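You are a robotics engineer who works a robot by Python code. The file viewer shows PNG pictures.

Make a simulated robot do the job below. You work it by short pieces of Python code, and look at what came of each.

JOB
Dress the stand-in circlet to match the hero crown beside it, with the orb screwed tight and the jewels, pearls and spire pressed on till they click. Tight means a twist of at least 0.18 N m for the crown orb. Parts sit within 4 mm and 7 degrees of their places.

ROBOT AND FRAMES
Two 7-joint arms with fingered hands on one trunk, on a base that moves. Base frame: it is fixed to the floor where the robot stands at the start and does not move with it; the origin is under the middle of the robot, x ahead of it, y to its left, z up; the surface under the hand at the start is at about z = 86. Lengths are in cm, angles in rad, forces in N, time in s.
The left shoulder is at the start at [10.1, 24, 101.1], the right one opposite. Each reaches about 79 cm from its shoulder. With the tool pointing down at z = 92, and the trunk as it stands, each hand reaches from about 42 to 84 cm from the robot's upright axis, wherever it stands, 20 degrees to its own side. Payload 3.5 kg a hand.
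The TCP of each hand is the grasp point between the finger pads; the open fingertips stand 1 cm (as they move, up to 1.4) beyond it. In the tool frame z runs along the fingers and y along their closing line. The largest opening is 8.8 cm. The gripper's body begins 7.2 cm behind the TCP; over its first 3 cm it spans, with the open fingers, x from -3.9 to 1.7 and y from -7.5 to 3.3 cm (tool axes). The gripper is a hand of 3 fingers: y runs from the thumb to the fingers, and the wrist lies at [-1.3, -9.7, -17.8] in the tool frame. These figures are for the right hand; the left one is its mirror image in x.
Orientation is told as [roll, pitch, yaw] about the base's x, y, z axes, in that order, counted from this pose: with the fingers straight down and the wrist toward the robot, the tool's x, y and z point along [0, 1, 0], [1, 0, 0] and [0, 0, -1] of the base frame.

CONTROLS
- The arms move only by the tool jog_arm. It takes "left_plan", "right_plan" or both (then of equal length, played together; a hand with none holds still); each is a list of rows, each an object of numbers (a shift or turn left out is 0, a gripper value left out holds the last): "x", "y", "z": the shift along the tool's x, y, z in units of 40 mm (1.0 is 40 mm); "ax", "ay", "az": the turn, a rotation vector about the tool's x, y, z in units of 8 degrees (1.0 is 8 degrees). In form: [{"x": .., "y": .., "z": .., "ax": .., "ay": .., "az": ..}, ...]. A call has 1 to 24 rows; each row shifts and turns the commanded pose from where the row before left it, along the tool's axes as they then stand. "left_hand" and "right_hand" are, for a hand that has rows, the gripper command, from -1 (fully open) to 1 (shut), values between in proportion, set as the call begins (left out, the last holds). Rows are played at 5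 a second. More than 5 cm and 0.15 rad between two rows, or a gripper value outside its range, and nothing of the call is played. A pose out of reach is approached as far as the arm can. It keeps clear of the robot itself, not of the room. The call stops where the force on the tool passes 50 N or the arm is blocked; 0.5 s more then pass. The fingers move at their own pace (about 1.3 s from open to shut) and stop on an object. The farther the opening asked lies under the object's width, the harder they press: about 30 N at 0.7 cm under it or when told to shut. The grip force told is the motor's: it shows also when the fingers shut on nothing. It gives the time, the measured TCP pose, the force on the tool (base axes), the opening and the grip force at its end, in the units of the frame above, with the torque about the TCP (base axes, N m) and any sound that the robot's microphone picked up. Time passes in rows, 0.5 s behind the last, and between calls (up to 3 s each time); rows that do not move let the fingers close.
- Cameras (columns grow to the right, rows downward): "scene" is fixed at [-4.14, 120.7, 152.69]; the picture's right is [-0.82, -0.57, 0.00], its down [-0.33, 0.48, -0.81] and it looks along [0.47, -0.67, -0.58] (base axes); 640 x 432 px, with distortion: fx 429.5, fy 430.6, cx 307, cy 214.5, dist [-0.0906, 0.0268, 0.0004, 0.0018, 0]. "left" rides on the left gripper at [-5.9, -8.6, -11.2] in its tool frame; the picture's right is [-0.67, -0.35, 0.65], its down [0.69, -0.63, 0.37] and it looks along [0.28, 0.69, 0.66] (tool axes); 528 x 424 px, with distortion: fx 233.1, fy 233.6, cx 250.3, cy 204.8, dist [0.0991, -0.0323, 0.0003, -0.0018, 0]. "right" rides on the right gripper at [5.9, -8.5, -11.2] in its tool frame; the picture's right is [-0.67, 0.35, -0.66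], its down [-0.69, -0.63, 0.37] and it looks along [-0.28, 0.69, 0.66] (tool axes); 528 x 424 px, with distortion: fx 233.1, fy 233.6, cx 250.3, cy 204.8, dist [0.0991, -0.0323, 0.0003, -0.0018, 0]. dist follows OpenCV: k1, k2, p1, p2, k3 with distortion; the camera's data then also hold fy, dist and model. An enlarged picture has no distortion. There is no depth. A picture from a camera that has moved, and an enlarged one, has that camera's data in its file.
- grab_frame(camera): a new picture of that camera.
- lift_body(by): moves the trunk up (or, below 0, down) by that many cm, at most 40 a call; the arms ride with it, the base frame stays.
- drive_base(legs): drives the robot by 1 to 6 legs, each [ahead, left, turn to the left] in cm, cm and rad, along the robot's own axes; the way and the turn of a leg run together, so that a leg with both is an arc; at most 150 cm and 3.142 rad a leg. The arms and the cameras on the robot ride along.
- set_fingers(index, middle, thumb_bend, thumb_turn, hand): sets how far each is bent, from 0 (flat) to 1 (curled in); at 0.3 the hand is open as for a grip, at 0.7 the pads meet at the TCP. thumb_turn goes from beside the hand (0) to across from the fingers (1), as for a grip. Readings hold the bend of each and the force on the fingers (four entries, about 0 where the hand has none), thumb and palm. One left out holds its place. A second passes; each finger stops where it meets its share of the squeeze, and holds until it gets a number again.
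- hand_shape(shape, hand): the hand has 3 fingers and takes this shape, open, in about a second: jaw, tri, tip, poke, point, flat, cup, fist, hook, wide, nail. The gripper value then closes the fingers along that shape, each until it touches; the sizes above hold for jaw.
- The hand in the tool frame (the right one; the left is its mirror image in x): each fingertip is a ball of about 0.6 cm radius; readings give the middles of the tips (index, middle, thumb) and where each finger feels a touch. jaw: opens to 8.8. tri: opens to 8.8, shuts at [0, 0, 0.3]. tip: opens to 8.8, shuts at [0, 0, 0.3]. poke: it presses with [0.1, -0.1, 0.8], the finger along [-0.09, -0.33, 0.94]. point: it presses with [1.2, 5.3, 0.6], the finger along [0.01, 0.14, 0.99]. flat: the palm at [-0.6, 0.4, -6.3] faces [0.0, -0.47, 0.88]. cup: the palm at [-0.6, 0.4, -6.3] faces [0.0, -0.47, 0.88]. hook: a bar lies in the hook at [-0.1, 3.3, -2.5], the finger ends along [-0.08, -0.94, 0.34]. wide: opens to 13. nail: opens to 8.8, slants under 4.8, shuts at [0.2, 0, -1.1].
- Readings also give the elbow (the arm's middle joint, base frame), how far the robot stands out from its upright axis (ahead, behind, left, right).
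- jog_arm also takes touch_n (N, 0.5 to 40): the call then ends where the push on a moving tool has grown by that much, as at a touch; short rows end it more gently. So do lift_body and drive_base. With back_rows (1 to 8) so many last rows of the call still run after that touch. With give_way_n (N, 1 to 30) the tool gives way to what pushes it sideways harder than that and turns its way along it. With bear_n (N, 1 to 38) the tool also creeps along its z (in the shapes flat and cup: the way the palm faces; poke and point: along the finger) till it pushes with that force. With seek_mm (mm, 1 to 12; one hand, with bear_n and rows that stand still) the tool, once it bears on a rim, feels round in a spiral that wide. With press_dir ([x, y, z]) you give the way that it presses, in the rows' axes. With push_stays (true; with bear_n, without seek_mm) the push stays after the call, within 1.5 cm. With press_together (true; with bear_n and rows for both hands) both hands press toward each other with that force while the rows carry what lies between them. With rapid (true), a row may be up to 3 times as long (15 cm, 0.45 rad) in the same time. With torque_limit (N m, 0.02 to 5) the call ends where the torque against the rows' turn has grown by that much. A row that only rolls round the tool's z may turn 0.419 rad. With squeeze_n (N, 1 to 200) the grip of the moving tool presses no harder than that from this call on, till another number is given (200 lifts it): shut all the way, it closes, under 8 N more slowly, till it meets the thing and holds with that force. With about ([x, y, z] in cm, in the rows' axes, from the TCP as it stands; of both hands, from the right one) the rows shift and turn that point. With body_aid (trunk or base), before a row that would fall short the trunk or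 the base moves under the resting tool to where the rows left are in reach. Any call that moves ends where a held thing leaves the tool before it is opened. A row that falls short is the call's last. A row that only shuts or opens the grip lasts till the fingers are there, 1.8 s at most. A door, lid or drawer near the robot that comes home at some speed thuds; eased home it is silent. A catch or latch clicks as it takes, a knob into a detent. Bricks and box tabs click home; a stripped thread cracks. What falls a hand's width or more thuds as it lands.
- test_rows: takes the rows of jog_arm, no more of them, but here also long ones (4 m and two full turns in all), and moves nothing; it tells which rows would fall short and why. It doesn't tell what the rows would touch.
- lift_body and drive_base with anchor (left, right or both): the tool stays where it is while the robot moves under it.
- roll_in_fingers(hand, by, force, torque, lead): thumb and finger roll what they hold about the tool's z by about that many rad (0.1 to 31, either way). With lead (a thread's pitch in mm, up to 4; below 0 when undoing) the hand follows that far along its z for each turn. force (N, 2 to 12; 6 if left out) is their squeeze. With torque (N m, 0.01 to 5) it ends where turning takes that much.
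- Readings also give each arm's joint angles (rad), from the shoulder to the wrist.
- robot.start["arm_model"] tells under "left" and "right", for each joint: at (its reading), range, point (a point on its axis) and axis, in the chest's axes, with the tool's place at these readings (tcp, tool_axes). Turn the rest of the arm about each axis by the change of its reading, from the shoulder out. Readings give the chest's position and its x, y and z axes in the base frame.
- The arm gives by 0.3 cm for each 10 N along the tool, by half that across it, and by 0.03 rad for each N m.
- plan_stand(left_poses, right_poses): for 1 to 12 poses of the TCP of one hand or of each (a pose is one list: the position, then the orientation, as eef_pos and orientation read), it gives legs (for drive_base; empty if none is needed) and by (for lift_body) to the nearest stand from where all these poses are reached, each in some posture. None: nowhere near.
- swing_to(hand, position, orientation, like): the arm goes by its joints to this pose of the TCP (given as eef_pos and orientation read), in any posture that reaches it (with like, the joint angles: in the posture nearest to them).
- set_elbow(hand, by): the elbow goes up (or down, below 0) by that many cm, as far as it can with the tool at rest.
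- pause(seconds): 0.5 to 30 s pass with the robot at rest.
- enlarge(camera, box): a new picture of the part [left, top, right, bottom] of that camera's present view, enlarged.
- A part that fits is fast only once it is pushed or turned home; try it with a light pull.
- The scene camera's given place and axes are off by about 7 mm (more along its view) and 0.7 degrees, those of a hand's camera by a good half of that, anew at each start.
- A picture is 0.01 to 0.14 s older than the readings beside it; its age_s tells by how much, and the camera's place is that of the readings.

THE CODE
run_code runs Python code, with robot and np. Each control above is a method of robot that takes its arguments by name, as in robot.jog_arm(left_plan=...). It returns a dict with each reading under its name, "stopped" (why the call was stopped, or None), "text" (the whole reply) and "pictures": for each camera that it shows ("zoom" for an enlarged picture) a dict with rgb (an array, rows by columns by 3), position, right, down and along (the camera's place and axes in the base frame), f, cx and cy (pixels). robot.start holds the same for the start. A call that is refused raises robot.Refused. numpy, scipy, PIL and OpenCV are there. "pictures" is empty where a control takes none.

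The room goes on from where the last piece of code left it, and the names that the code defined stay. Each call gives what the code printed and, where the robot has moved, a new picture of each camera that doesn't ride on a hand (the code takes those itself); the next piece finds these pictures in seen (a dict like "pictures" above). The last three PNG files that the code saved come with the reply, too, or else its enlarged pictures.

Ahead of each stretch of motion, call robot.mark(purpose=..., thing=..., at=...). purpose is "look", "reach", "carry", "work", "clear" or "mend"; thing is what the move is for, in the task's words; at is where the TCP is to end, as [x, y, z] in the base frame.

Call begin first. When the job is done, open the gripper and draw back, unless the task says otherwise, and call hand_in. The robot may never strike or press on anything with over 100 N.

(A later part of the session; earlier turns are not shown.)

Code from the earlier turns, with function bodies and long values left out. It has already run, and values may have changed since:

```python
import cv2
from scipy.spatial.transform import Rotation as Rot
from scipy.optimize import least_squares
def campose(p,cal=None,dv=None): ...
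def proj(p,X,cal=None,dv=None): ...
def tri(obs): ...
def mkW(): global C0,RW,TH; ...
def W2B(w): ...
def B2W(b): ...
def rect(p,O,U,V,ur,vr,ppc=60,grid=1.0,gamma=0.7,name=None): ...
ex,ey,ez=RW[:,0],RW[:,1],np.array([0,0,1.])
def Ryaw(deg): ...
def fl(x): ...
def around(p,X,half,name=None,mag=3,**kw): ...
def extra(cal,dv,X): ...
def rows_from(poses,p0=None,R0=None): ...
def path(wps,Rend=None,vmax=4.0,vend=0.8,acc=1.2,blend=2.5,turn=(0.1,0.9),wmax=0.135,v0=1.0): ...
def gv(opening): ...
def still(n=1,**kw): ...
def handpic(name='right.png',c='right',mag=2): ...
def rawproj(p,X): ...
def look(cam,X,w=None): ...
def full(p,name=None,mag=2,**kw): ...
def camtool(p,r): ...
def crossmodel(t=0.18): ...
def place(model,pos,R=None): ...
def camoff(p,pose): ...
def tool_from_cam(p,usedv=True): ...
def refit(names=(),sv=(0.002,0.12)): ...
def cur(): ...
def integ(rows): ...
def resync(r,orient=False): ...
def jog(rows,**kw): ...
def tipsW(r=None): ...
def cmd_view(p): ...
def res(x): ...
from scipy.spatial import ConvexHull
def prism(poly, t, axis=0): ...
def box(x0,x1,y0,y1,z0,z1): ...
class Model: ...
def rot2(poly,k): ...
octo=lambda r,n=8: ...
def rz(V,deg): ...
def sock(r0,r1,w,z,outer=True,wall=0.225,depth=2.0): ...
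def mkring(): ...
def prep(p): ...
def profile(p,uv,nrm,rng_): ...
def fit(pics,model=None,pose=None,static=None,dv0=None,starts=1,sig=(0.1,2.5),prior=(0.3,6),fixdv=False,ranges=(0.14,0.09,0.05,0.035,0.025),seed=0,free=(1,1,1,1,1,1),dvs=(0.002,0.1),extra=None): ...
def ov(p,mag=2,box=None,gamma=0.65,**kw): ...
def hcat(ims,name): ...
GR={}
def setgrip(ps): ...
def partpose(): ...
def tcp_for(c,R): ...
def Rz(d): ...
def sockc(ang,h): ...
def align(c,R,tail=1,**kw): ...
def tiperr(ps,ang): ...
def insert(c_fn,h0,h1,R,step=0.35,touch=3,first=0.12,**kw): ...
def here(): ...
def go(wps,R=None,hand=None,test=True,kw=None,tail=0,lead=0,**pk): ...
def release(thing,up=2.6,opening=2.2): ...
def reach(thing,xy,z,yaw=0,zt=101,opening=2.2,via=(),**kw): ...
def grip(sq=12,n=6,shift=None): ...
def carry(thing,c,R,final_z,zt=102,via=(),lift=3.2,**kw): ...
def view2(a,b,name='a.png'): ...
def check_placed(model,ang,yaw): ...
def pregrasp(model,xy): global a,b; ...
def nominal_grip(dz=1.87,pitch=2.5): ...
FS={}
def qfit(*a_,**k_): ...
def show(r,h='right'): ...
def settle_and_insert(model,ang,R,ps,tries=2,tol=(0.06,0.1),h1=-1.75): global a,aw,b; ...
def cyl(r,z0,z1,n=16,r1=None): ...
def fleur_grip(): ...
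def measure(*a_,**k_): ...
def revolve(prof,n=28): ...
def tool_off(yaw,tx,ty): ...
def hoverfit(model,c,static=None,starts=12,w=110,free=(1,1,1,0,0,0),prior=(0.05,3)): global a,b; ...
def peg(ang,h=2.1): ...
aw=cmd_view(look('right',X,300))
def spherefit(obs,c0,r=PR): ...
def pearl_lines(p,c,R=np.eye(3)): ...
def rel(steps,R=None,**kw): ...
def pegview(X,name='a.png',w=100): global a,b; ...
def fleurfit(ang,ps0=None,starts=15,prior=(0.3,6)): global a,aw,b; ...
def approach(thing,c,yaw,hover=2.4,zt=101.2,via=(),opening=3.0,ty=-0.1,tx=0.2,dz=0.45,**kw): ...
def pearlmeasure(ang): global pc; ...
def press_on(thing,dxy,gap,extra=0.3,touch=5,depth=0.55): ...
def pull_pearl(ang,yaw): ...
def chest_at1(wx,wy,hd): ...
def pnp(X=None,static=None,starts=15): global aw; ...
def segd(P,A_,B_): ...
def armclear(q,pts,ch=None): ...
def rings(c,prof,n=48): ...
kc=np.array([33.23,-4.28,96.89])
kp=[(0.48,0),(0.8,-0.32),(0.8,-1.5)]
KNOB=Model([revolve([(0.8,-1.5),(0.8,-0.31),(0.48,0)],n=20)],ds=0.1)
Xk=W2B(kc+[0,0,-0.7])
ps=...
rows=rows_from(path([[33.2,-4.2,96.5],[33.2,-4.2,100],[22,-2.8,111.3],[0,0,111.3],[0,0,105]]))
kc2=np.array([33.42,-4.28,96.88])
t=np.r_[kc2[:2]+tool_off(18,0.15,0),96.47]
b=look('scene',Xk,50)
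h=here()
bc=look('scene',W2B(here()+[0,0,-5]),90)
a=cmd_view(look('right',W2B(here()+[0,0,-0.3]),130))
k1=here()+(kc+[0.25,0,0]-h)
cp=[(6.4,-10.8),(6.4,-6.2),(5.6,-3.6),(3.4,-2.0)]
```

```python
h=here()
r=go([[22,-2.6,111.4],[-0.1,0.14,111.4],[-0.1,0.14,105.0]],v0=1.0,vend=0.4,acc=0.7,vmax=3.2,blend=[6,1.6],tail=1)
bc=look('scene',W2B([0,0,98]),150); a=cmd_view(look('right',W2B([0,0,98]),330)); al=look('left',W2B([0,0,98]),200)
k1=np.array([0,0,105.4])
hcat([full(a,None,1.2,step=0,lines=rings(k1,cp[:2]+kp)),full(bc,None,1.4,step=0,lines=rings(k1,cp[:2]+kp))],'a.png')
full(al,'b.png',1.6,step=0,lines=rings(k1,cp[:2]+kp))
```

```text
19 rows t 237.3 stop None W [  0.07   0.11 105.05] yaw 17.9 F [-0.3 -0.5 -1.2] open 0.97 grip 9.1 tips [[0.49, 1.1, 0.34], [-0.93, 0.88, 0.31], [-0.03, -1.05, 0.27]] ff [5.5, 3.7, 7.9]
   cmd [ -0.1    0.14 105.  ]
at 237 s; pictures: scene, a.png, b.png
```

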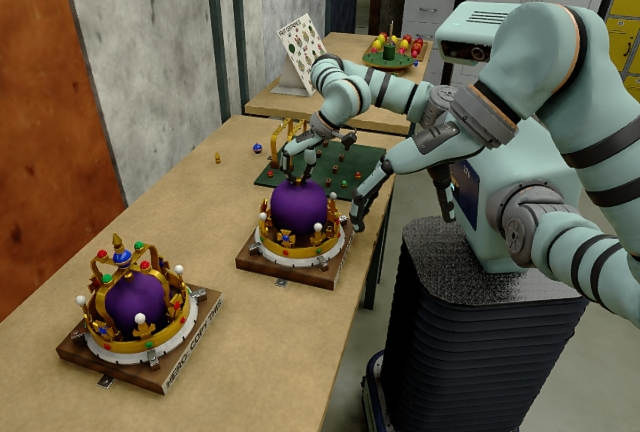

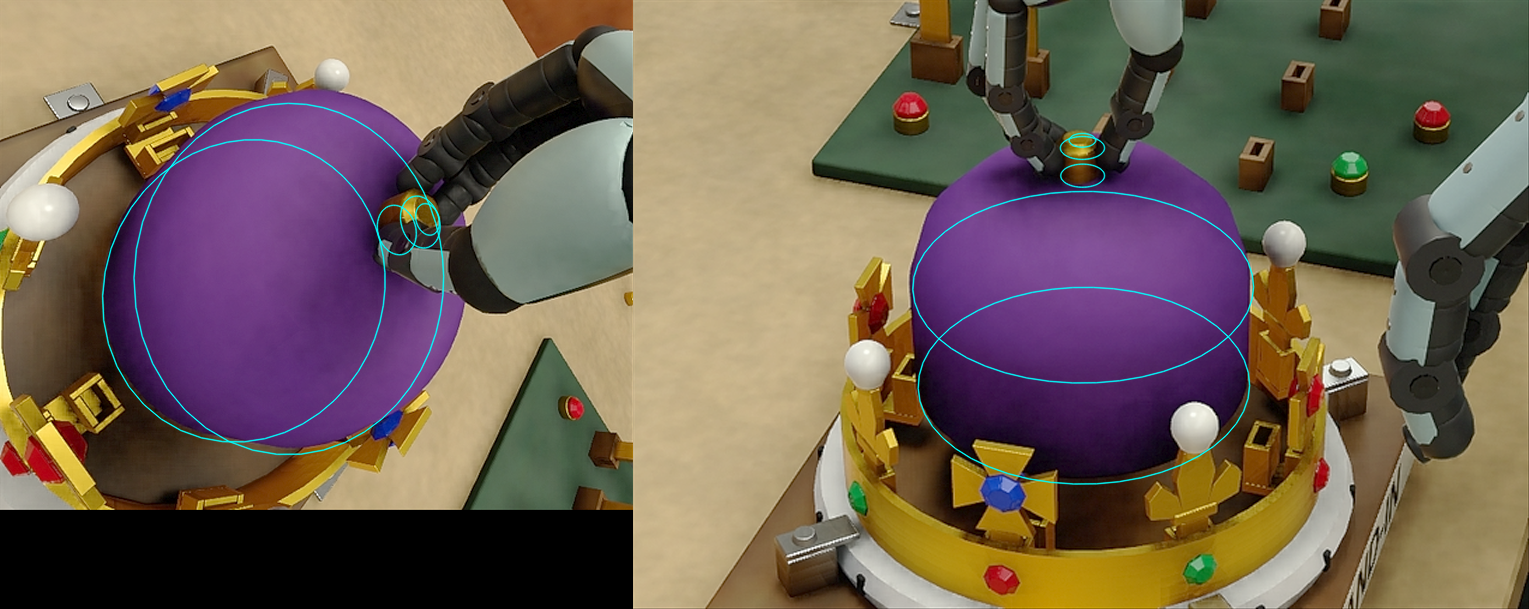

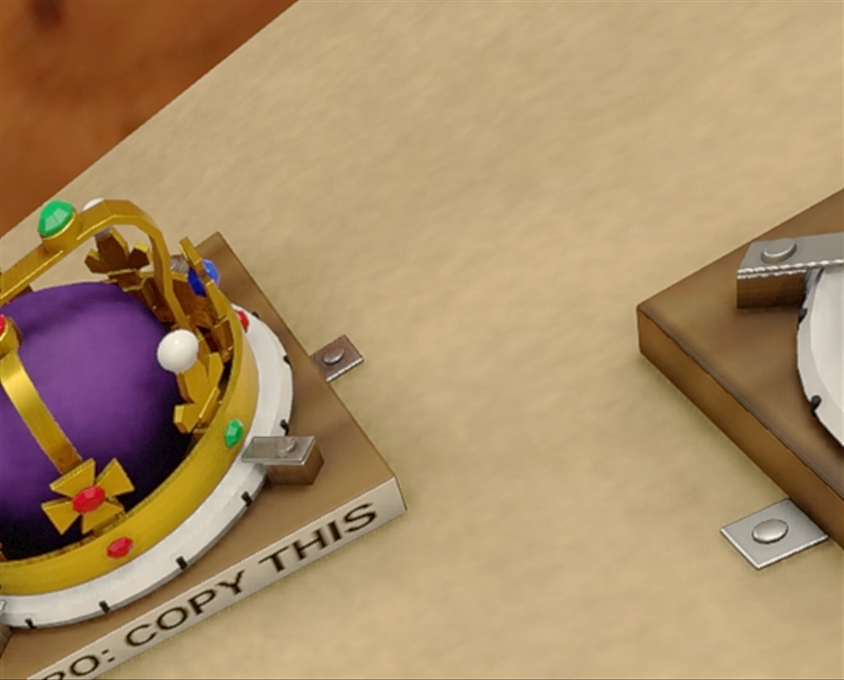

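```python
tp,tR=pnp(W2B([0,0,98]),starts=10); print(B2W(tp),here())
def purple_edge(p,step=3):
    im=cv2.GaussianBlur(p['rgb'],(0,0),0.8).astype(float); s=(im[...,2]-im[...,1])/(im.sum(2)+20)
    m=(s>0.035).astype(np.uint8); m=cv2.morphologyEx(m,cv2.MORPH_OPEN,np.ones((5,5),np.uint8))
    m&=(im[...,0]>0.45*im[...,2]).astype(np.uint8)
    cs,_=cv2.findContours(m,cv2.RETR_EXTERNAL,cv2.CHAIN_APPROX_NONE); c=max(cs,key=cv2.contourArea)[::step,0].astype(float)
    H_,W_=m.shape; return c[(c[:,0]>2)&(c[:,0]<W_-3)&(c[:,1]>2)&(c[:,1]<H_-3)]
bc=look('scene',W2B([0,0,99]),100)
pics=[aw,bc]; ed=[purple_edge(p) for p in pics]
def sil_res(p,uv,c,R,prof):
    V=revolve(prof,n=72)@R.T+c; q=proj(p,W2B(V)); hq=ConvexHull(q)
    d=(uv@hq.equations[:,:2].T+hq.equations[:,2]).max(1)
    return d/p['f']*np.linalg.norm(W2B(c+[0,0,-5])-campose(p)[0])
def capprof(x): return [(x[0],-10.8),(x[1],x[2]),(x[3],x[4]),(x[5],x[6]),(0.8,-1.5)]
pr0=np.array([6.35,6.4,-6.0,5.6,-3.6,3.4,-2.0])
def res(x):
    R=Rot.from_rotvec([x[3],x[4],0]).as_matrix(); o=[sil_res(p,e,x[:3],R,capprof(x[5:])) for p,e in zip(pics,ed)]
    return np.r_[np.concatenate(o),(x[:3]-kfit)*[3,3,3],(x[5:]-pr0)*np.array([1,1,.1,.1,.1,.1,.1])]
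ak=look('right',W2B([0,0,104.7]),130); ak.update({k:aw[k] for k in ('position','right','down','along','dv')}) if False else None
a=cmd_view(look('right',W2B([0,0,104.7]),130)); b=look('scene',W2B([0,0,104.7]),45)
ps,_=qfit([a,b],KNOB,(np.array([0.1,-0.05,105.4]),np.eye(3)),starts=15,prior=(0.3,1),free=(1,1,1,0,0,0),fixdv=True,sig=(0.12,0),ranges=(0.25,0.14,0.09,0.05,0.03)); print(FS['t']); kfit=ps[0]
x=np.r_[kfit,0,0,pr0]
for fs in (0.2,0.1,0.05):
    x=least_squares(res,x,loss='cauchy',f_scale=fs,x_scale=np.r_[1,1,1,.1,.1,np.ones(7)]).x
R=Rot.from_rotvec([x[3],x[4],0]).as_matrix(); print(np.round(x,3)); print('base centre',np.round(x[:3]+R@[0,0,-10.8],2),'tilt',np.degrees(x[3:5]))
def ringsR(c,R,prof,n=48):
    t=np.linspace(0,2*np.pi,n+1)
    return [W2B(np.c_[r*np.cos(t),r*np.sin(t),np.full(n+1,z)]@R.T+c) for r,z in prof]
hcat([full(p,None,1.3,step=0,lines=ringsR(x[:3],R,capprof(x[5:])+kp)) for p in pics],'a.png')
```

```text
score [0.39] n [1061] top [0.39  0.39  0.39  0.39  0.367] dv [-0.001   0.0004 -0.0011] [-0.1  -0.18  0.03]
[  0.00916389   0.13110244 105.08125197] [ -0.10001229   0.13994362 104.99999193]
score [0.49 0.49] n [78, 107] top [0.484 0.484 0.484 0.484 0.483] dv [0. 0. 0.] [0. 0. 0.]
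  pose [  0.104   0.19  105.585] rot [0. 0. 0.] sd [0.02  0.017 0.018] [0. 0. 0.]

[  0.225   0.185 105.772  -0.009   0.023   6.324   6.368  -6.166   5.795  -4.181   3.377  -2.716]
base centre [-0.02  0.09 94.98] tilt [-0.48940715  1.29418512]
at 237 s; pictures: a.png
```

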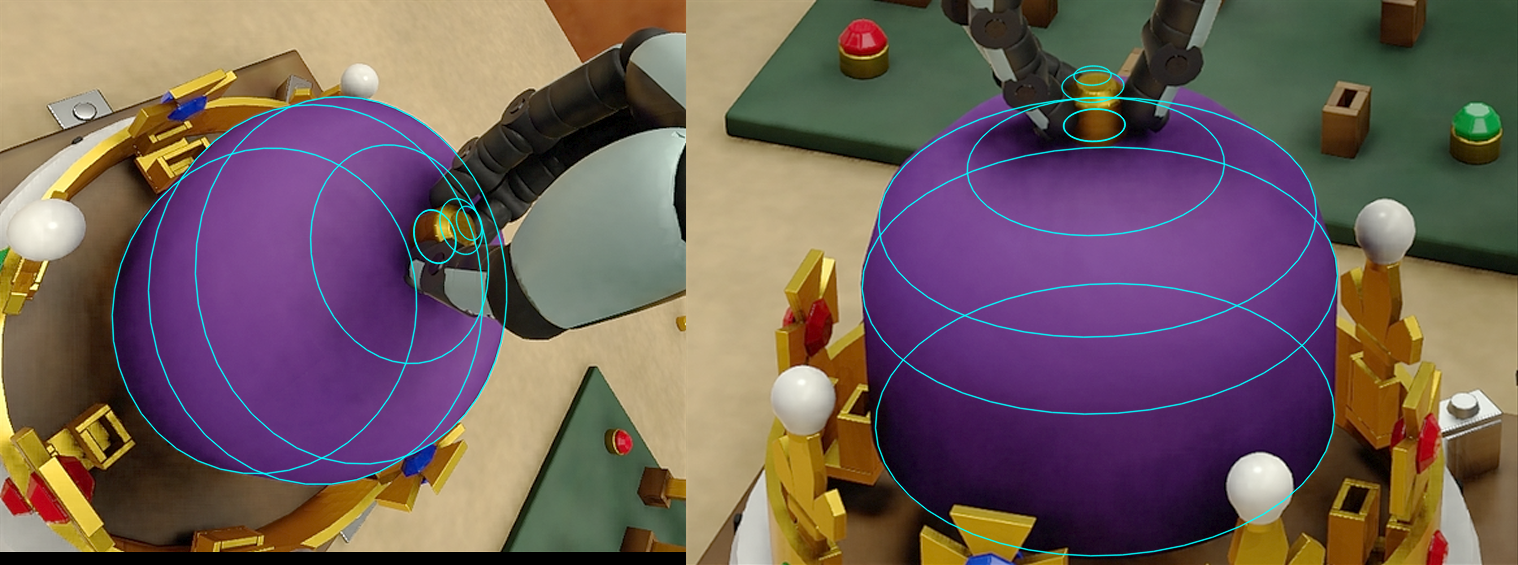

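```python
r=rel([[0,-0.07,-0.3],[0,0,-0.45],[0,0,-0.45],[0,0,-0.45]]+[[0,0,-0.5]]*4+[[0,0,-0.35],[0,0,-0.3],[0,0,-0.25],[0,0,-0.2],[0,0,-0.2]],touch_n=3)
tp,tR=pnp(W2B([0,0,96]),starts=10); print(B2W(tp),here())
bc=look('scene',W2B([0,0,95]),110)
k1=np.array([0,0,here()[2]+0.5])
hcat([full(aw,None,1.3,step=0,lines=rings(k1,[(6.33,-10.8),(6.37,-6.1)]+kp)),full(bc,None,1.3,step=0,lines=rings(k1,[(6.33,-10.8),(6.37,-6.1)]+kp))],'a.png')
```

```text
13 rows t 240.3 stop stopped in row 12 (right hand): the force on the tool changed by as much as was asked; the commanded pose now lies on the row's line, as far along as the tool got W [ -0.07   0.09 100.67] yaw 17.9 F [0.2 0.  0. ] open 0.97 grip 8.6 tips [[0.49, 1.1, 0.34], [-0.93, 0.88, 0.31], [-0.03, -1.05, 0.27]] ff [5.6, 3.9, 7.9]
   extra {'stopped in row 12 (right hand)': "the force on the tool changed by as much as was asked; the commanded pose now lies on the row's line, as far along as the tool got"}
   resync; planned [ -0.1    0.07 100.05] now [ -0.07   0.13 100.69]
score [0.6] n [872] top [0.599 0.599 0.599 0.599 0.599] dv [-0.0005  0.0003 -0.0006] [-0.02 -0.15 -0.04]
[ -0.08724898   0.01569847 100.66897506] [ -0.06642722   0.13494117 100.69243437]
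at 240 s; pictures: scene, a.png
```

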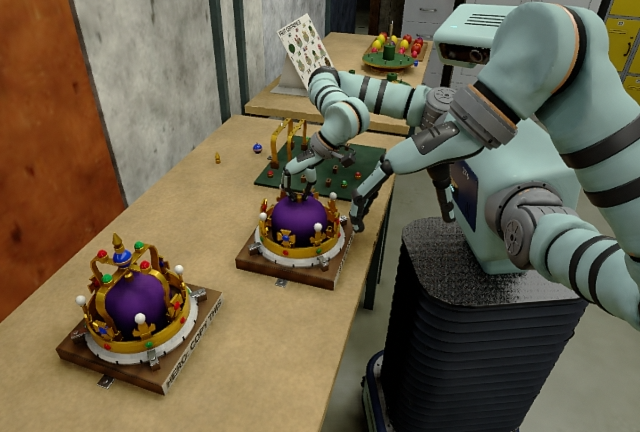

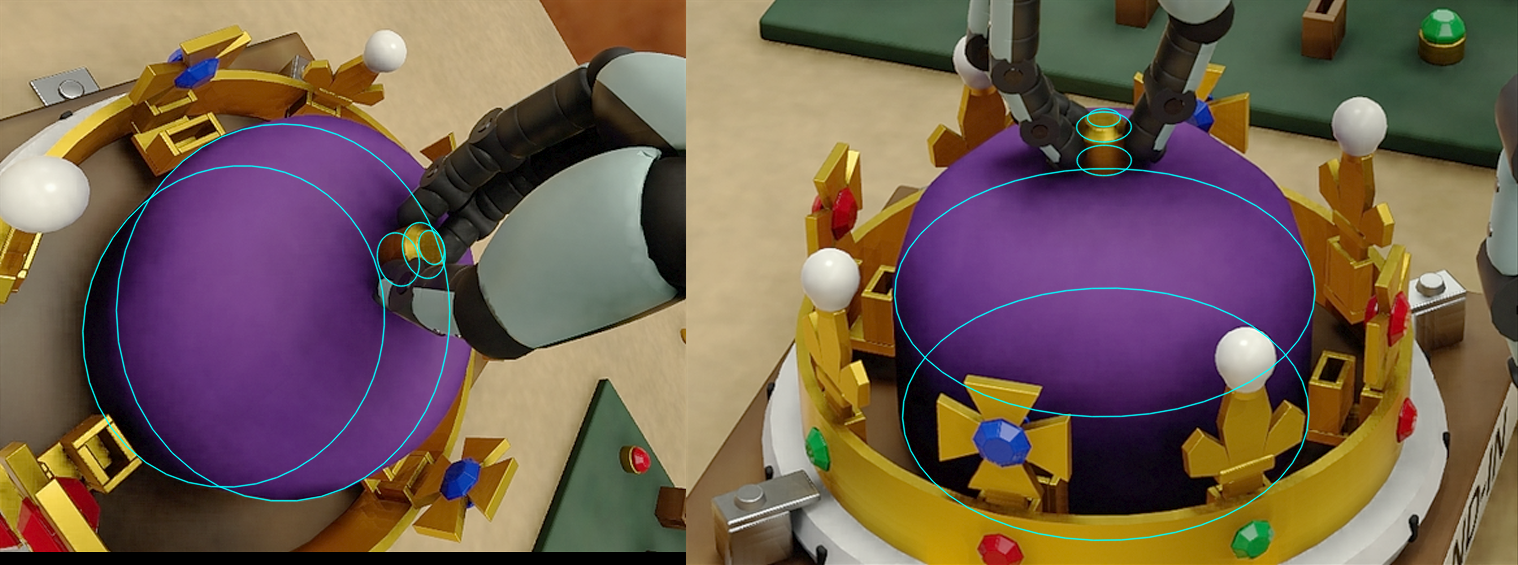

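```python
r=release('cap',up=2.6,opening=3.0)
robot.mark(purpose='reach',thing='wide arch',at=fl(W2B([18.97,-39.9,98.1])))
r=go([[1.5,-3,104.5],[18.97,-39.9,104.5],[18.97,-39.9,101.6]],Ryaw(0),hand=gv(3.6),blend=[3,4],v0=2.0,vend=0.5,acc=1.0,turn=(0.05,0.8),tail=1)
Xw=W2B([18.97,-40,94])
aw=cmd_view(look('right',Xw,400)); a=cmd_view(look('right',W2B([18.97,-40,98]),150)); b=look('scene',W2B([17,-40,93]),90)
full(aw,'b.png',2)
hcat([full(a,None,1.3),full(b,None,1.3)],'a.png')
```

```text
4 rows t 242.7 stop None W [ -0.03   0.06 103.26] yaw 17.9 F [ 0.3  0.3 -0.3] open 2.95 grip 0.2 tips [[0.51, 2.12, 0.29], [-0.87, 2.09, 0.27], [0.02, -2.18, 0.33]] ff [0.0, 0.1, 0.1]
   cmd [ -0.07   0.13 103.29]
16 rows t 246.2 stop None W [ 18.98 -40.04 101.66] yaw 0.2 F [-0.2  0.5  0.6] open 3.52 grip 0.1 tips [[0.45, 2.42, 0.24], [-0.91, 2.3, 0.28], [0.03, -2.42, 0.34]] ff [0.1, 0.1, 0.0]
   cmd [ 18.97 -39.9  101.6 ]
at 246 s; pictures: scene, b.png, a.png
```

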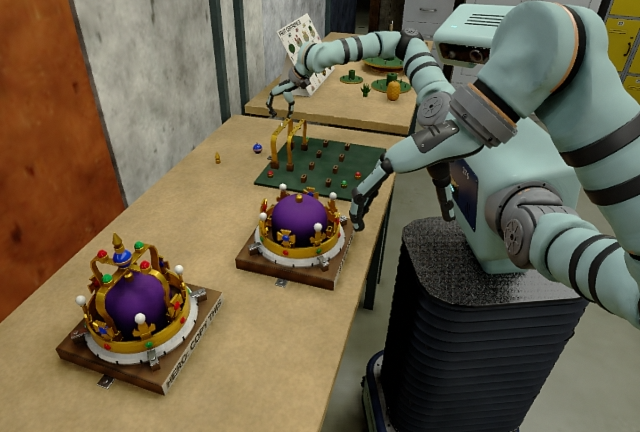

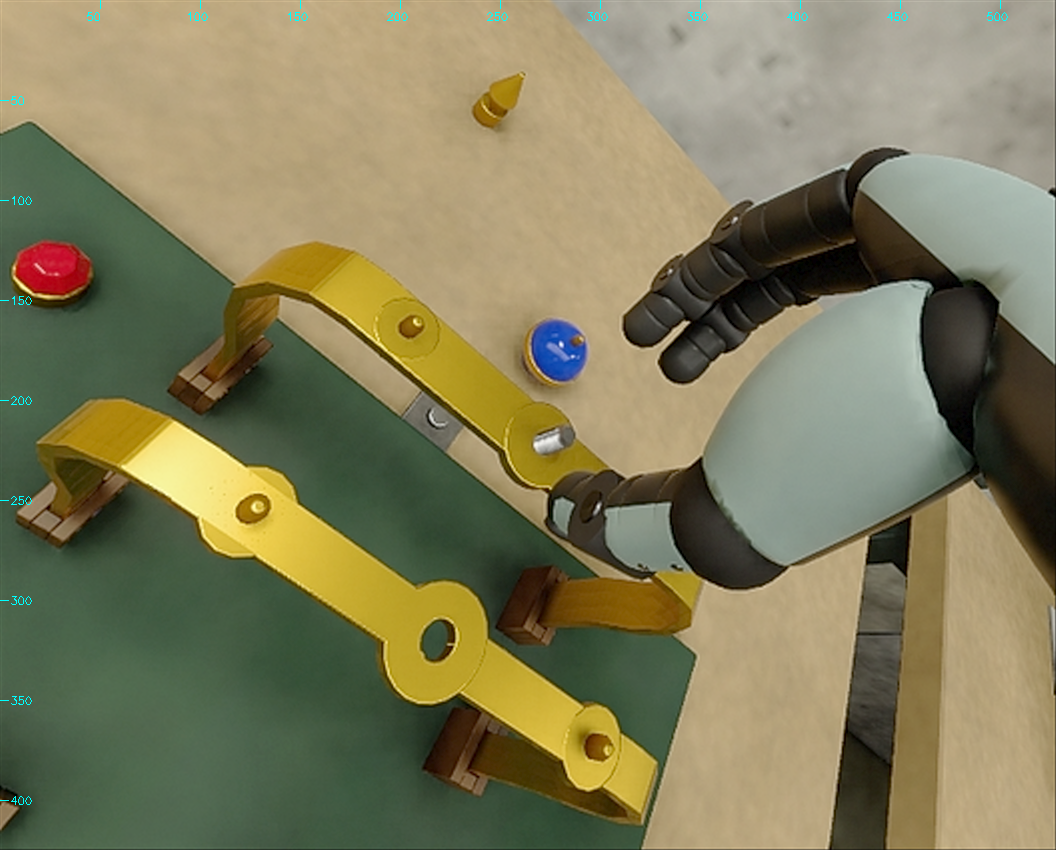

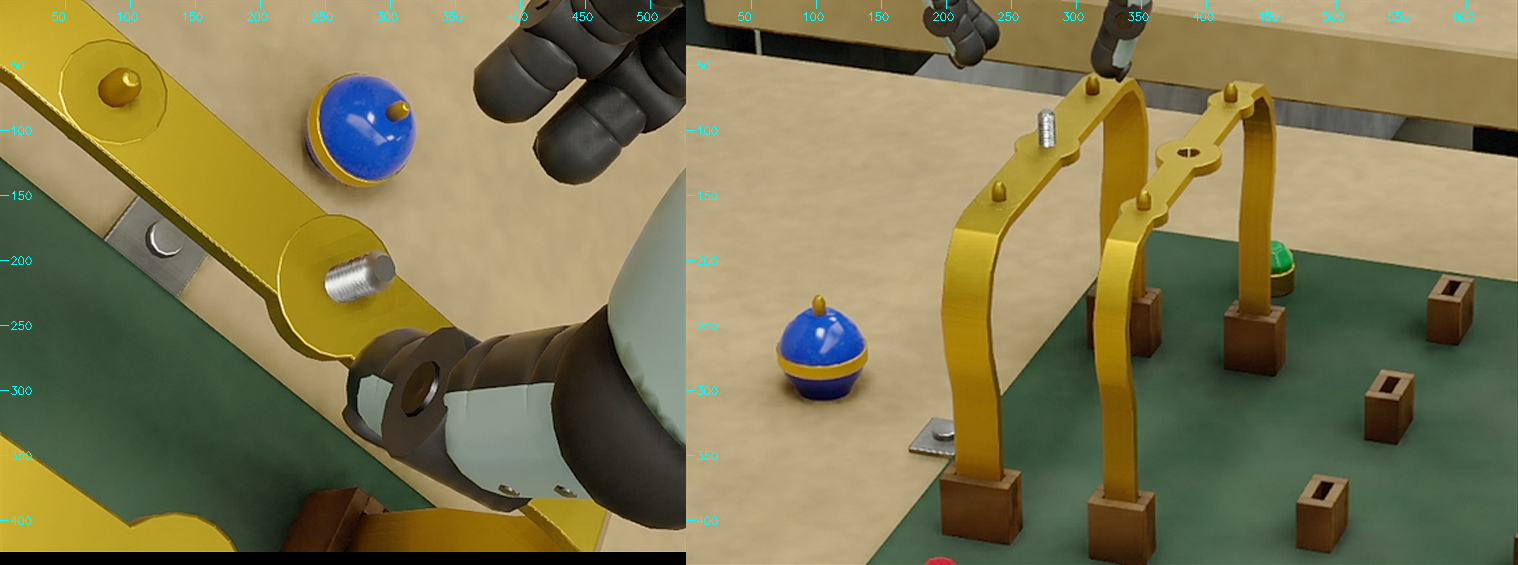

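```python
eX,eY=RW[:,0],RW[:,1]
AW0=aw; AB0=b; AA0=a
X,e=tri([(a,295,209),(b,277.5,88)]); print('stud top',B2W(X),e)
X,e=tri([(aw,219.5,319.5),(b,386.5,117)]); print('hole',B2W(X),e)
X,e=tri([(a,100,58),(b,241.5,140)]); print('peg w+',B2W(X),e)
X,e=tri([(aw,129.5,253),(b,352.5,147.5)]); print('peg n+',B2W(X),e)
X,e=tri([(aw,303.5,373),(b,419,64)]); print('peg n-',B2W(X),e)
zs=[cmd_view(look('right',W2B(w),170)) for w in ([18.2,-33,94],[18.2,-47,92],[13.5,-33,94],[13.5,-46.5,94],[14,-40,98])]
ims=[rect(zs[0],W2B([18.22,-40,0]),eY,ez,(3,9.5),(87,99.5),ppc=60,grid=0.5),rect(zs[2],W2B([13.47,-40,0]),eY,ez,(3,9.5),(87,99.5),ppc=60,grid=0.5),rect(zs[3],W2B([13.47,-40,0]),eY,ez,(-9.5,-3),(87,99.5),ppc=60,grid=0.5)]
hcat(ims,'a.png')
hcat([rect(aw,W2B([18.97,-40,98.0]),eX,eY,(-2,2),(-2,8),ppc=80,grid=0.5),rect(aw,W2B([13.99,-40,98.4]),eX,eY,(-2,2),(-2,8),ppc=80,grid=0.5),rect(aw,W2B([13.99,-40,98.4]),eX,eY,(-2,2),(-8,2),ppc=80,grid=0.5)],'b.png')
```

```text
stud top [ 18.9562133  -40.04130017  99.07882438] [-0.1  0.2 -0.5 -0.3]
hole [ 13.91102548 -39.91555467  98.47606216] [-0.   0.1 -0.1 -0. ]
peg w+ [ 18.89629533 -35.39856579  98.6836225 ] [-0.3  0.4 -1.  -0.5]
peg n+ [ 13.91031123 -35.43642166  99.0186015 ] [-0.1  0.3 -0.4 -0.1]
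peg n- [ 13.88686674 -44.28968662  99.12142345] [-0.   0.4 -0.6  0. ]
at 246 s; pictures: a.png, b.png
```

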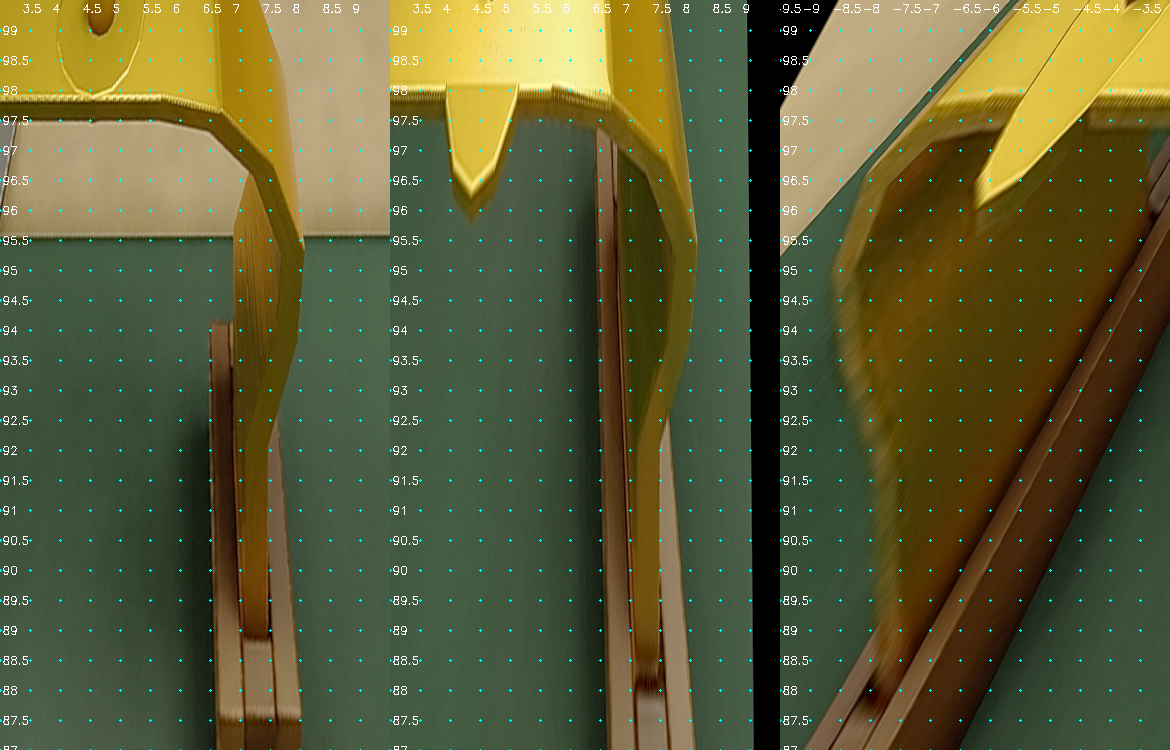

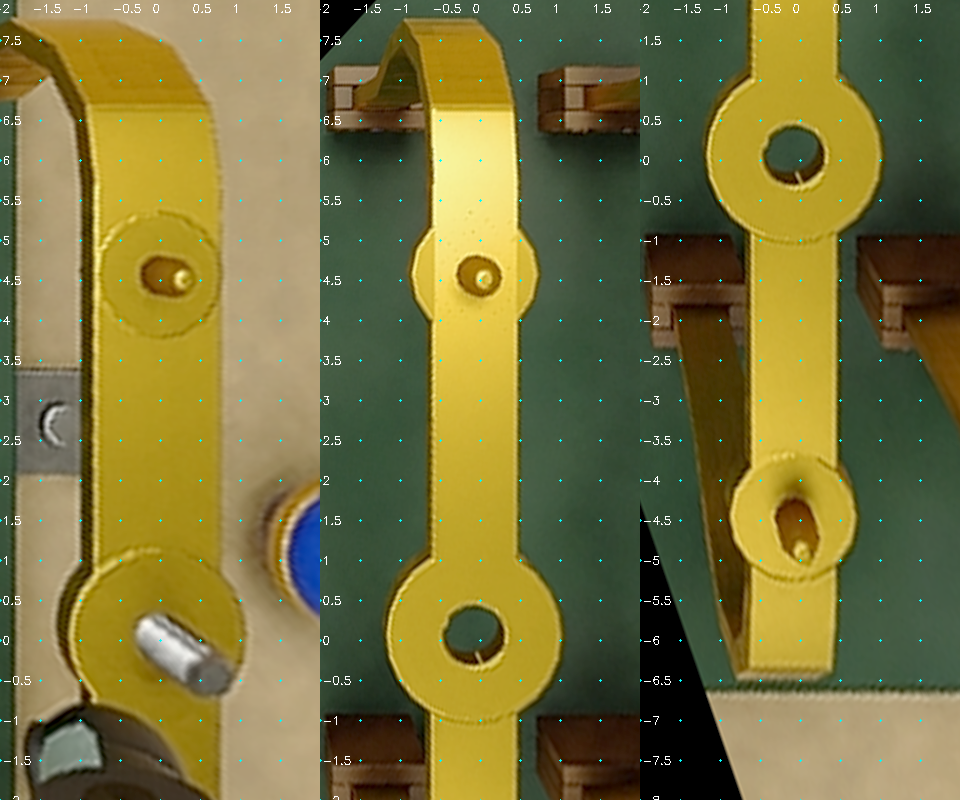

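```python
def band(mid,t,hw):
    mid=np.array(mid,float); d=np.diff(mid,axis=0); d/=np.linalg.norm(d,axis=1)[:,None]; n=np.c_[-d[:,1],d[:,0]]
    N=np.vstack([n[0],(n[:-1]+n[1:])/(1+(n[:-1]*n[1:]).sum(1))[:,None],n[-1]])
    o,i=mid+N*t/2,mid-N*t/2
    return [prism([o[k],o[k+1],i[k+1],i[k]],hw) for k in range(len(mid)-1)]
def pegsolid(y): return revolve([(0.25,0),(0.25,0.3),(0.09,0.62)],n=12)+[0,y,0]
def archsolids(wide,H=None,half=None,foot=None):
    H=H or (10.95 if wide else 11.35); e=0 if wide else 0.4
    half=half or [(5.6,-0.2),(6.5,-0.42),(7.4,-1.35),(7.85,-2.6),(7.75,-4.1),(7.2,-5.9-e*0.5),(7.2,-H)]
    mid=[(-y,z) for y,z in half[::-1]]+half; hw=0.8 if wide else 0.55
    S=band(mid,0.4,hw)+[cyl(1.1,-0.4,0.004,n=24)]+[cyl(0.8,-0.4,0.004,n=16)+[0,s*4.5,0] for s in(-1,1)]+[pegsolid(s*4.5) for s in(-1,1)]
    if wide: S+=[revolve([(0.3,0),(0.3,1.05),(0.22,1.15)],n=12)]
    return S
WARCH=Model(archsolids(True),ds=0.15); NARCH=Model(archsolids(False),ds=0.15)
hold=lambda x,hw:[box(x-hw,x+hw,-39.92+s*7.2-0.7,-39.92+s*7.2+0.7,87,89.2) for s in(-1,1)]
HOLD=Model(hold(18.93,1.3)+hold(13.92,1.05),ds=0.3)
pw,_=qfit([aw,zs[0],a,b],WARCH,(np.array([18.95,-39.93,98.0]),np.eye(3)),static=HOLD,starts=8,prior=(0.3,3),fixdv=True,sig=(0.08,0.7)); print(FS['t']); ovw=[ov(p,1.3) for p in (aw,b)]
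pn,_=qfit([aw,zs[2],zs[3],b],NARCH,(np.array([13.91,-39.92,98.42]),np.eye(3)),static=HOLD,starts=8,prior=(0.3,3),fixdv=True,sig=(0.08,0.7)); print(FS['t'])
hcat(ovw,'a.png'); hcat([ov(zs[0],1.3),ov(zs[2],1.3)],'b.png'); hcat([ov(zs[3],1.3),ov(b,1.3)],'c.png')
```

```text
score [0.65 0.63 0.64 0.66] n [663, 315, 349, 733] top [0.649 0.649 0.649 0.648 0.648] dv [0. 0. 0.] [0. 0. 0.]
  pose [ 18.931 -39.957  98.031] rot [-0.07  0.03 -0.1 ] sd [0.008 0.007 0.014] [0.08 0.1  0.04]

score [0.69 0.6  0.66 0.67] n [682, 330, 411, 703] top [0.658 0.658 0.657 0.657 0.655] dv [0. 0. 0.] [0. 0. 0.]
  pose [ 13.918 -39.939  98.45 ] rot [-0.11 -0.14 -0.14] sd [0.003 0.007 0.011] [0.07 0.05 0.02]
at 246 s; pictures: a.png, b.png, c.png
```

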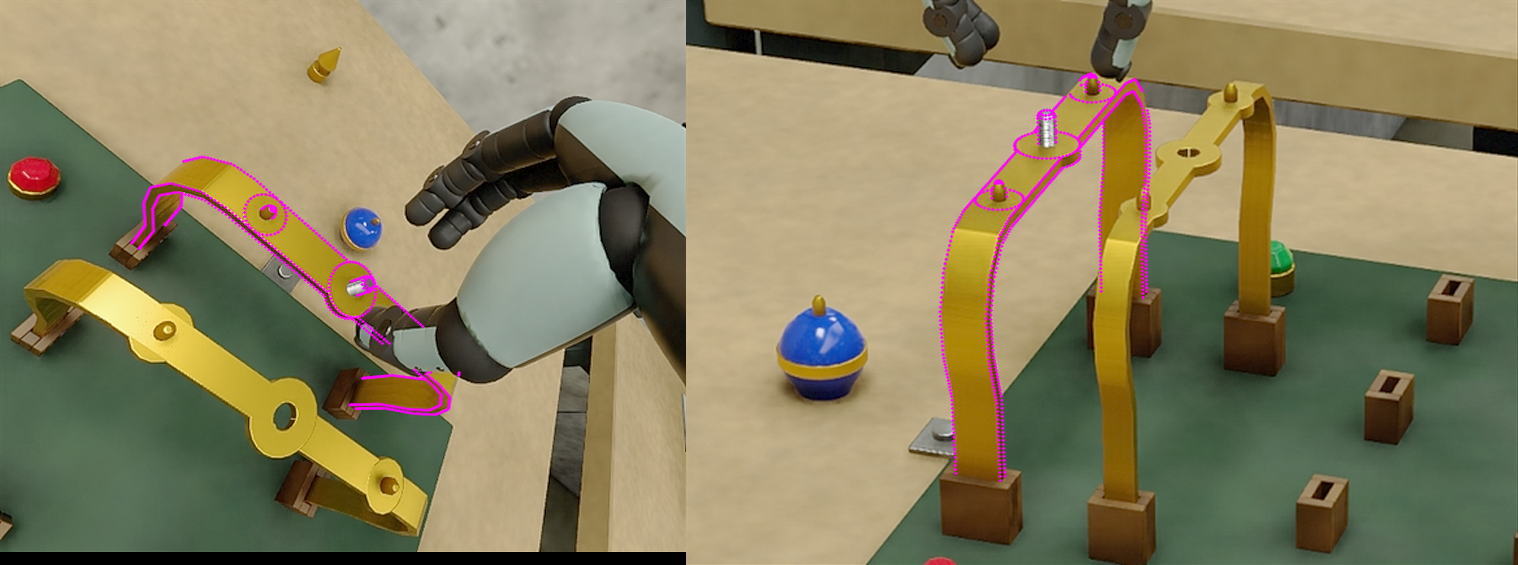

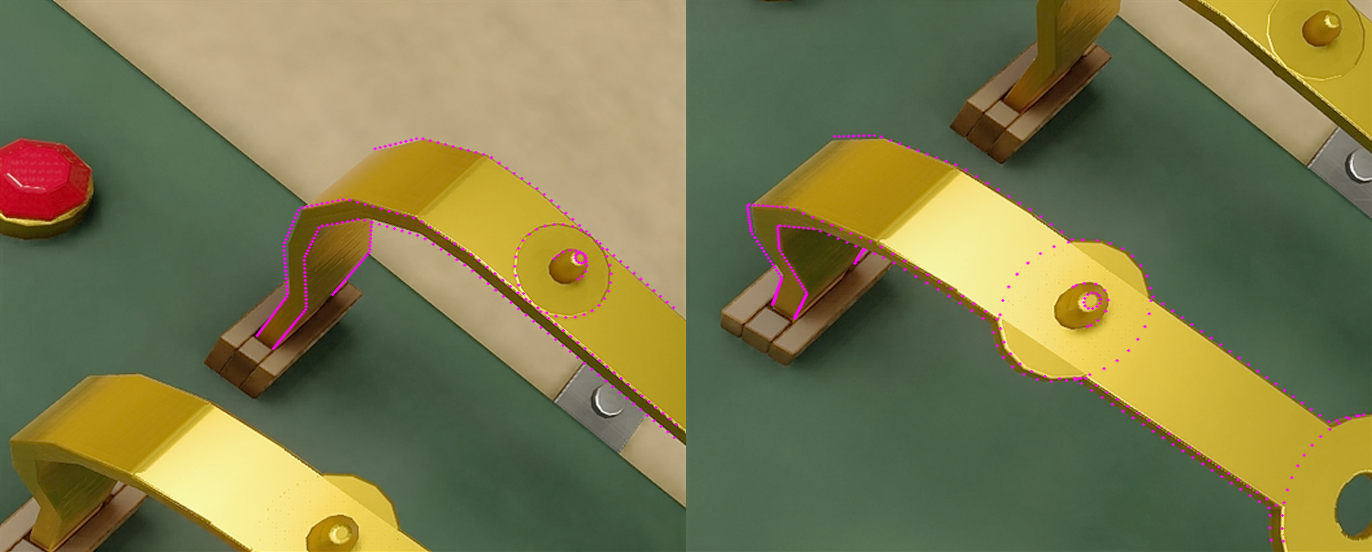

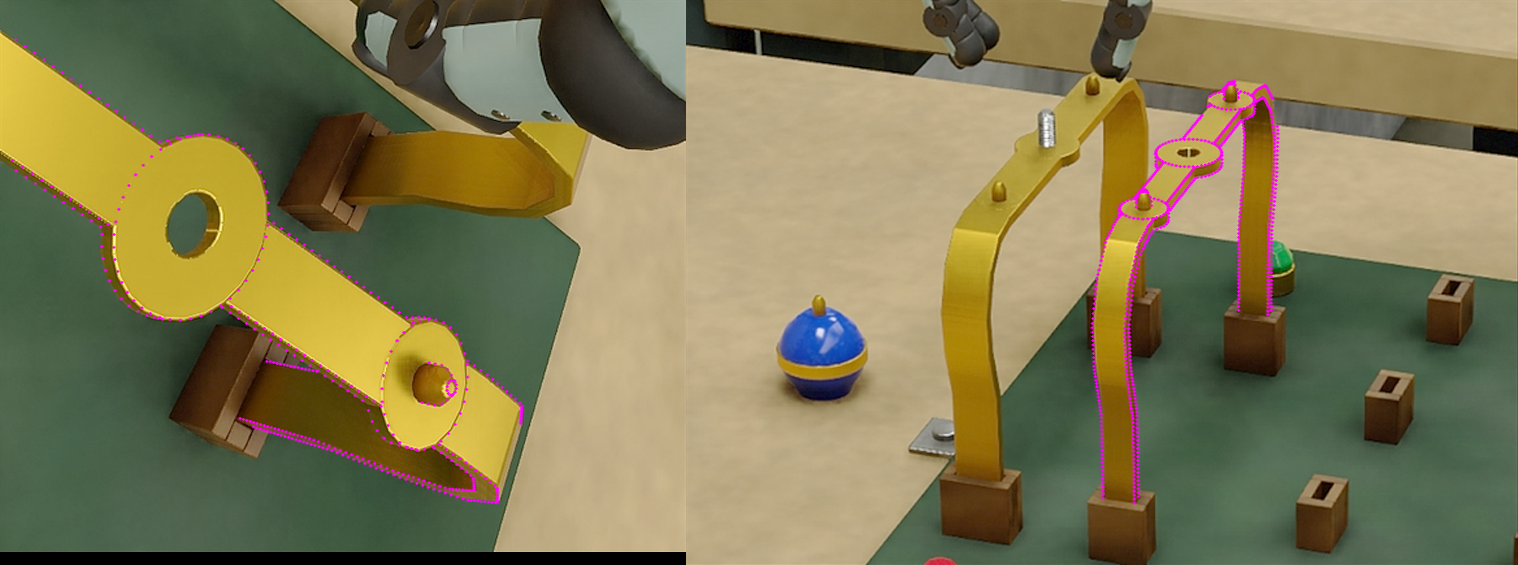

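```python
tcam=B2W(tool_from_cam(aw,False)[0]); print(tcam,here())
t=np.r_[pw[0][:2]+tool_off(0,0.17,-0.05),pw[0][2]+0.06]+(here()-tcam)*0.6
robot.mark(purpose='reach',thing='wide arch',at=fl(W2B(t)))
r=go([t+[0,0,1.5],t],v0=0.6,vend=0.3,acc=0.5,blend=0.8,kw={'touch_n':4})
a=cmd_view(look('right',W2B(pw[0]),150)); b=look('scene',W2B(pw[0]),45)
p2,_=qfit([a,cmd_view(look('right',Xw,400))],WARCH,pw,static=HOLD,starts=4,prior=(0.3,0.3),fixdv=True,sig=(0.08,0.1)); print(FS['t'])
print('tool-part',np.round(B2W(tool_from_cam(a,False)[0])-p2[0],2))
hcat([ov(a,1.3),full(b,None,1.3,step=0)],'a.png')
```

```text
[ 18.97260986 -39.908218   101.6115808 ] [ 18.97008562 -39.90002449 101.59997651]
5 rows t 248.5 stop None W [ 18.97 -39.64  97.98] yaw 0.1 F [0.1 0.6 0.6] open 3.52 grip 0.0 tips [[0.45, 2.42, 0.24], [-0.91, 2.3, 0.28], [0.03, -2.42, 0.34]] ff [0.0, 0.0, 0.1]
   cmd [ 18.88 -39.78  98.08]
score [0.64 0.66] n [270, 611] top [0.657 0.657 0.656 0.415] dv [0. 0. 0.] [0. 0. 0.]
  pose [ 18.969 -39.927  97.911] rot [ 0.04 -0.09 -0.1 ] sd [0.016 0.011 0.024] [0.12 0.18 0.09]

tool-part [-0.09  0.2   0.17]
at 249 s; pictures: scene, a.png
```

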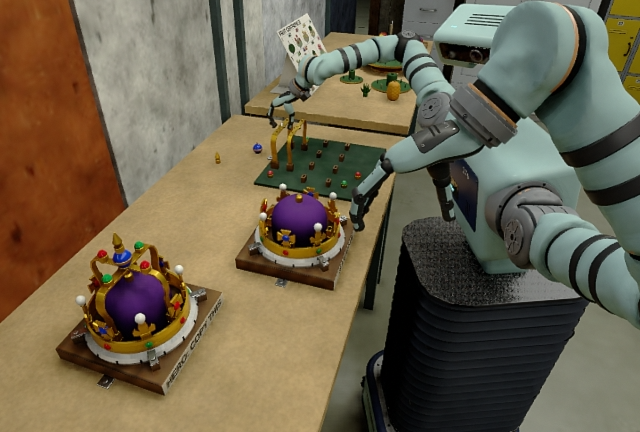

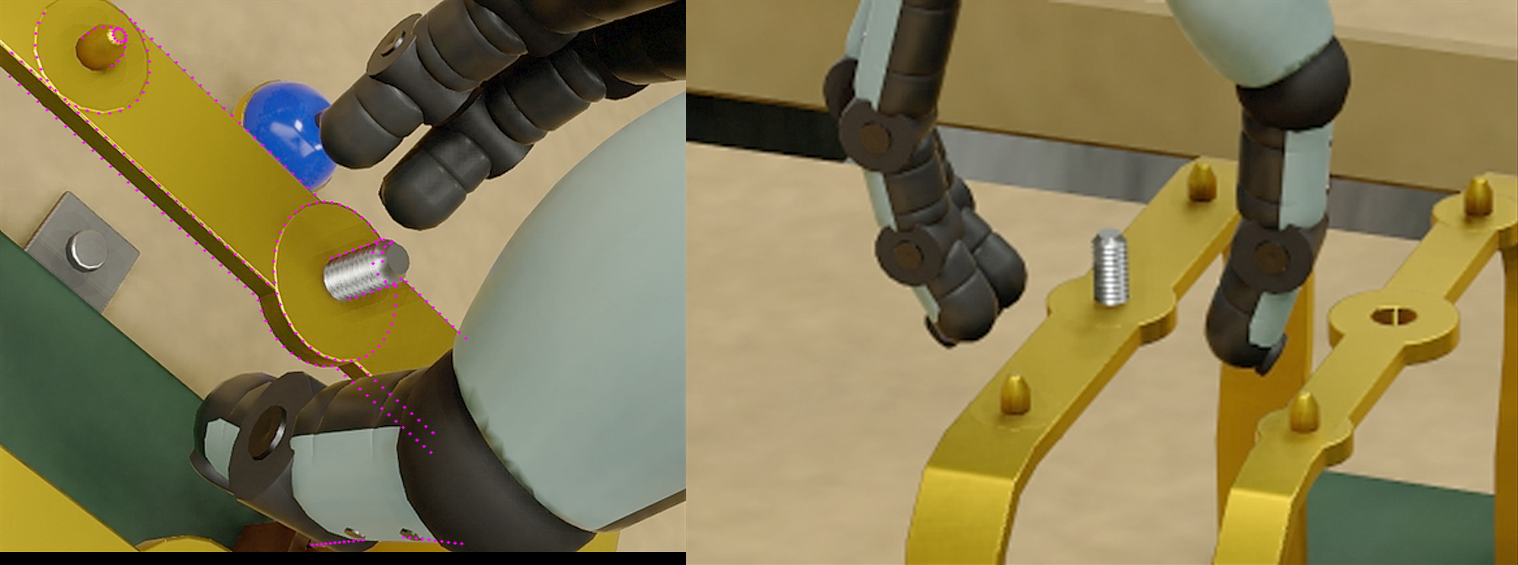

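```python
r=grip(8,7,shift=np.array([0.02,0,-0.07]))
def archfit(M,ps,static=None,starts=6,sig=(0.1,1.0),prior=(0.4,4),ws=90,zs_=None,show_=True):
    global a,b,aw,bs
    c,R=ps; X=W2B(c+R@[0,0,-4]); aw=cmd_view(look('right',X,420)); a=cmd_view(look('right',W2B(c),170)); b=look('scene',W2B(c+R@[0,0,-5]),ws)
    for k in ('position','right','down','along'): a[k]=a[k]
    p,_=qfit([aw,a,b],M,ps,static=static,starts=starts,prior=prior,fixdv=True,sig=sig,ranges=(0.25,0.14,0.09,0.05,0.035,0.025)); print(FS['t'].strip())
    if show_: hcat([ov(aw,1.4),ov(b,1.4)],'a.png')
    return p
pw1=archfit(WARCH,pw,HOLD); setgrip(pw1); print(GR['p'])
full(a,'b.png',1.6,step=0)
```

```text
7 rows t 251.0 stop None W [ 18.97 -39.62  97.93] yaw 0.2 F [-0.  -0.   0.1] open 1.46 grip 7.3 tips [[0.49, 1.35, 0.31], [-0.92, 1.28, 0.4], [0.06, -1.5, 0.26]] ff [3.2, 4.4, 6.9]
   cmd [ 18.9  -39.78  98.01]
score [0.65 0.59 0.61] n [613, 325, 671] top [0.621 0.621 0.621 0.621 0.621] dv [0. 0. 0.] [0. 0. 0.]
  pose [ 19.005 -39.964  97.977] rot [ 0.03  0.41 -0.04] sd [0.012 0.011 0.017] [0.11 0.13 0.05]
[-0.18167458  0.10529481  0.03691728]
at 251 s; pictures: scene, a.png, b.png
```

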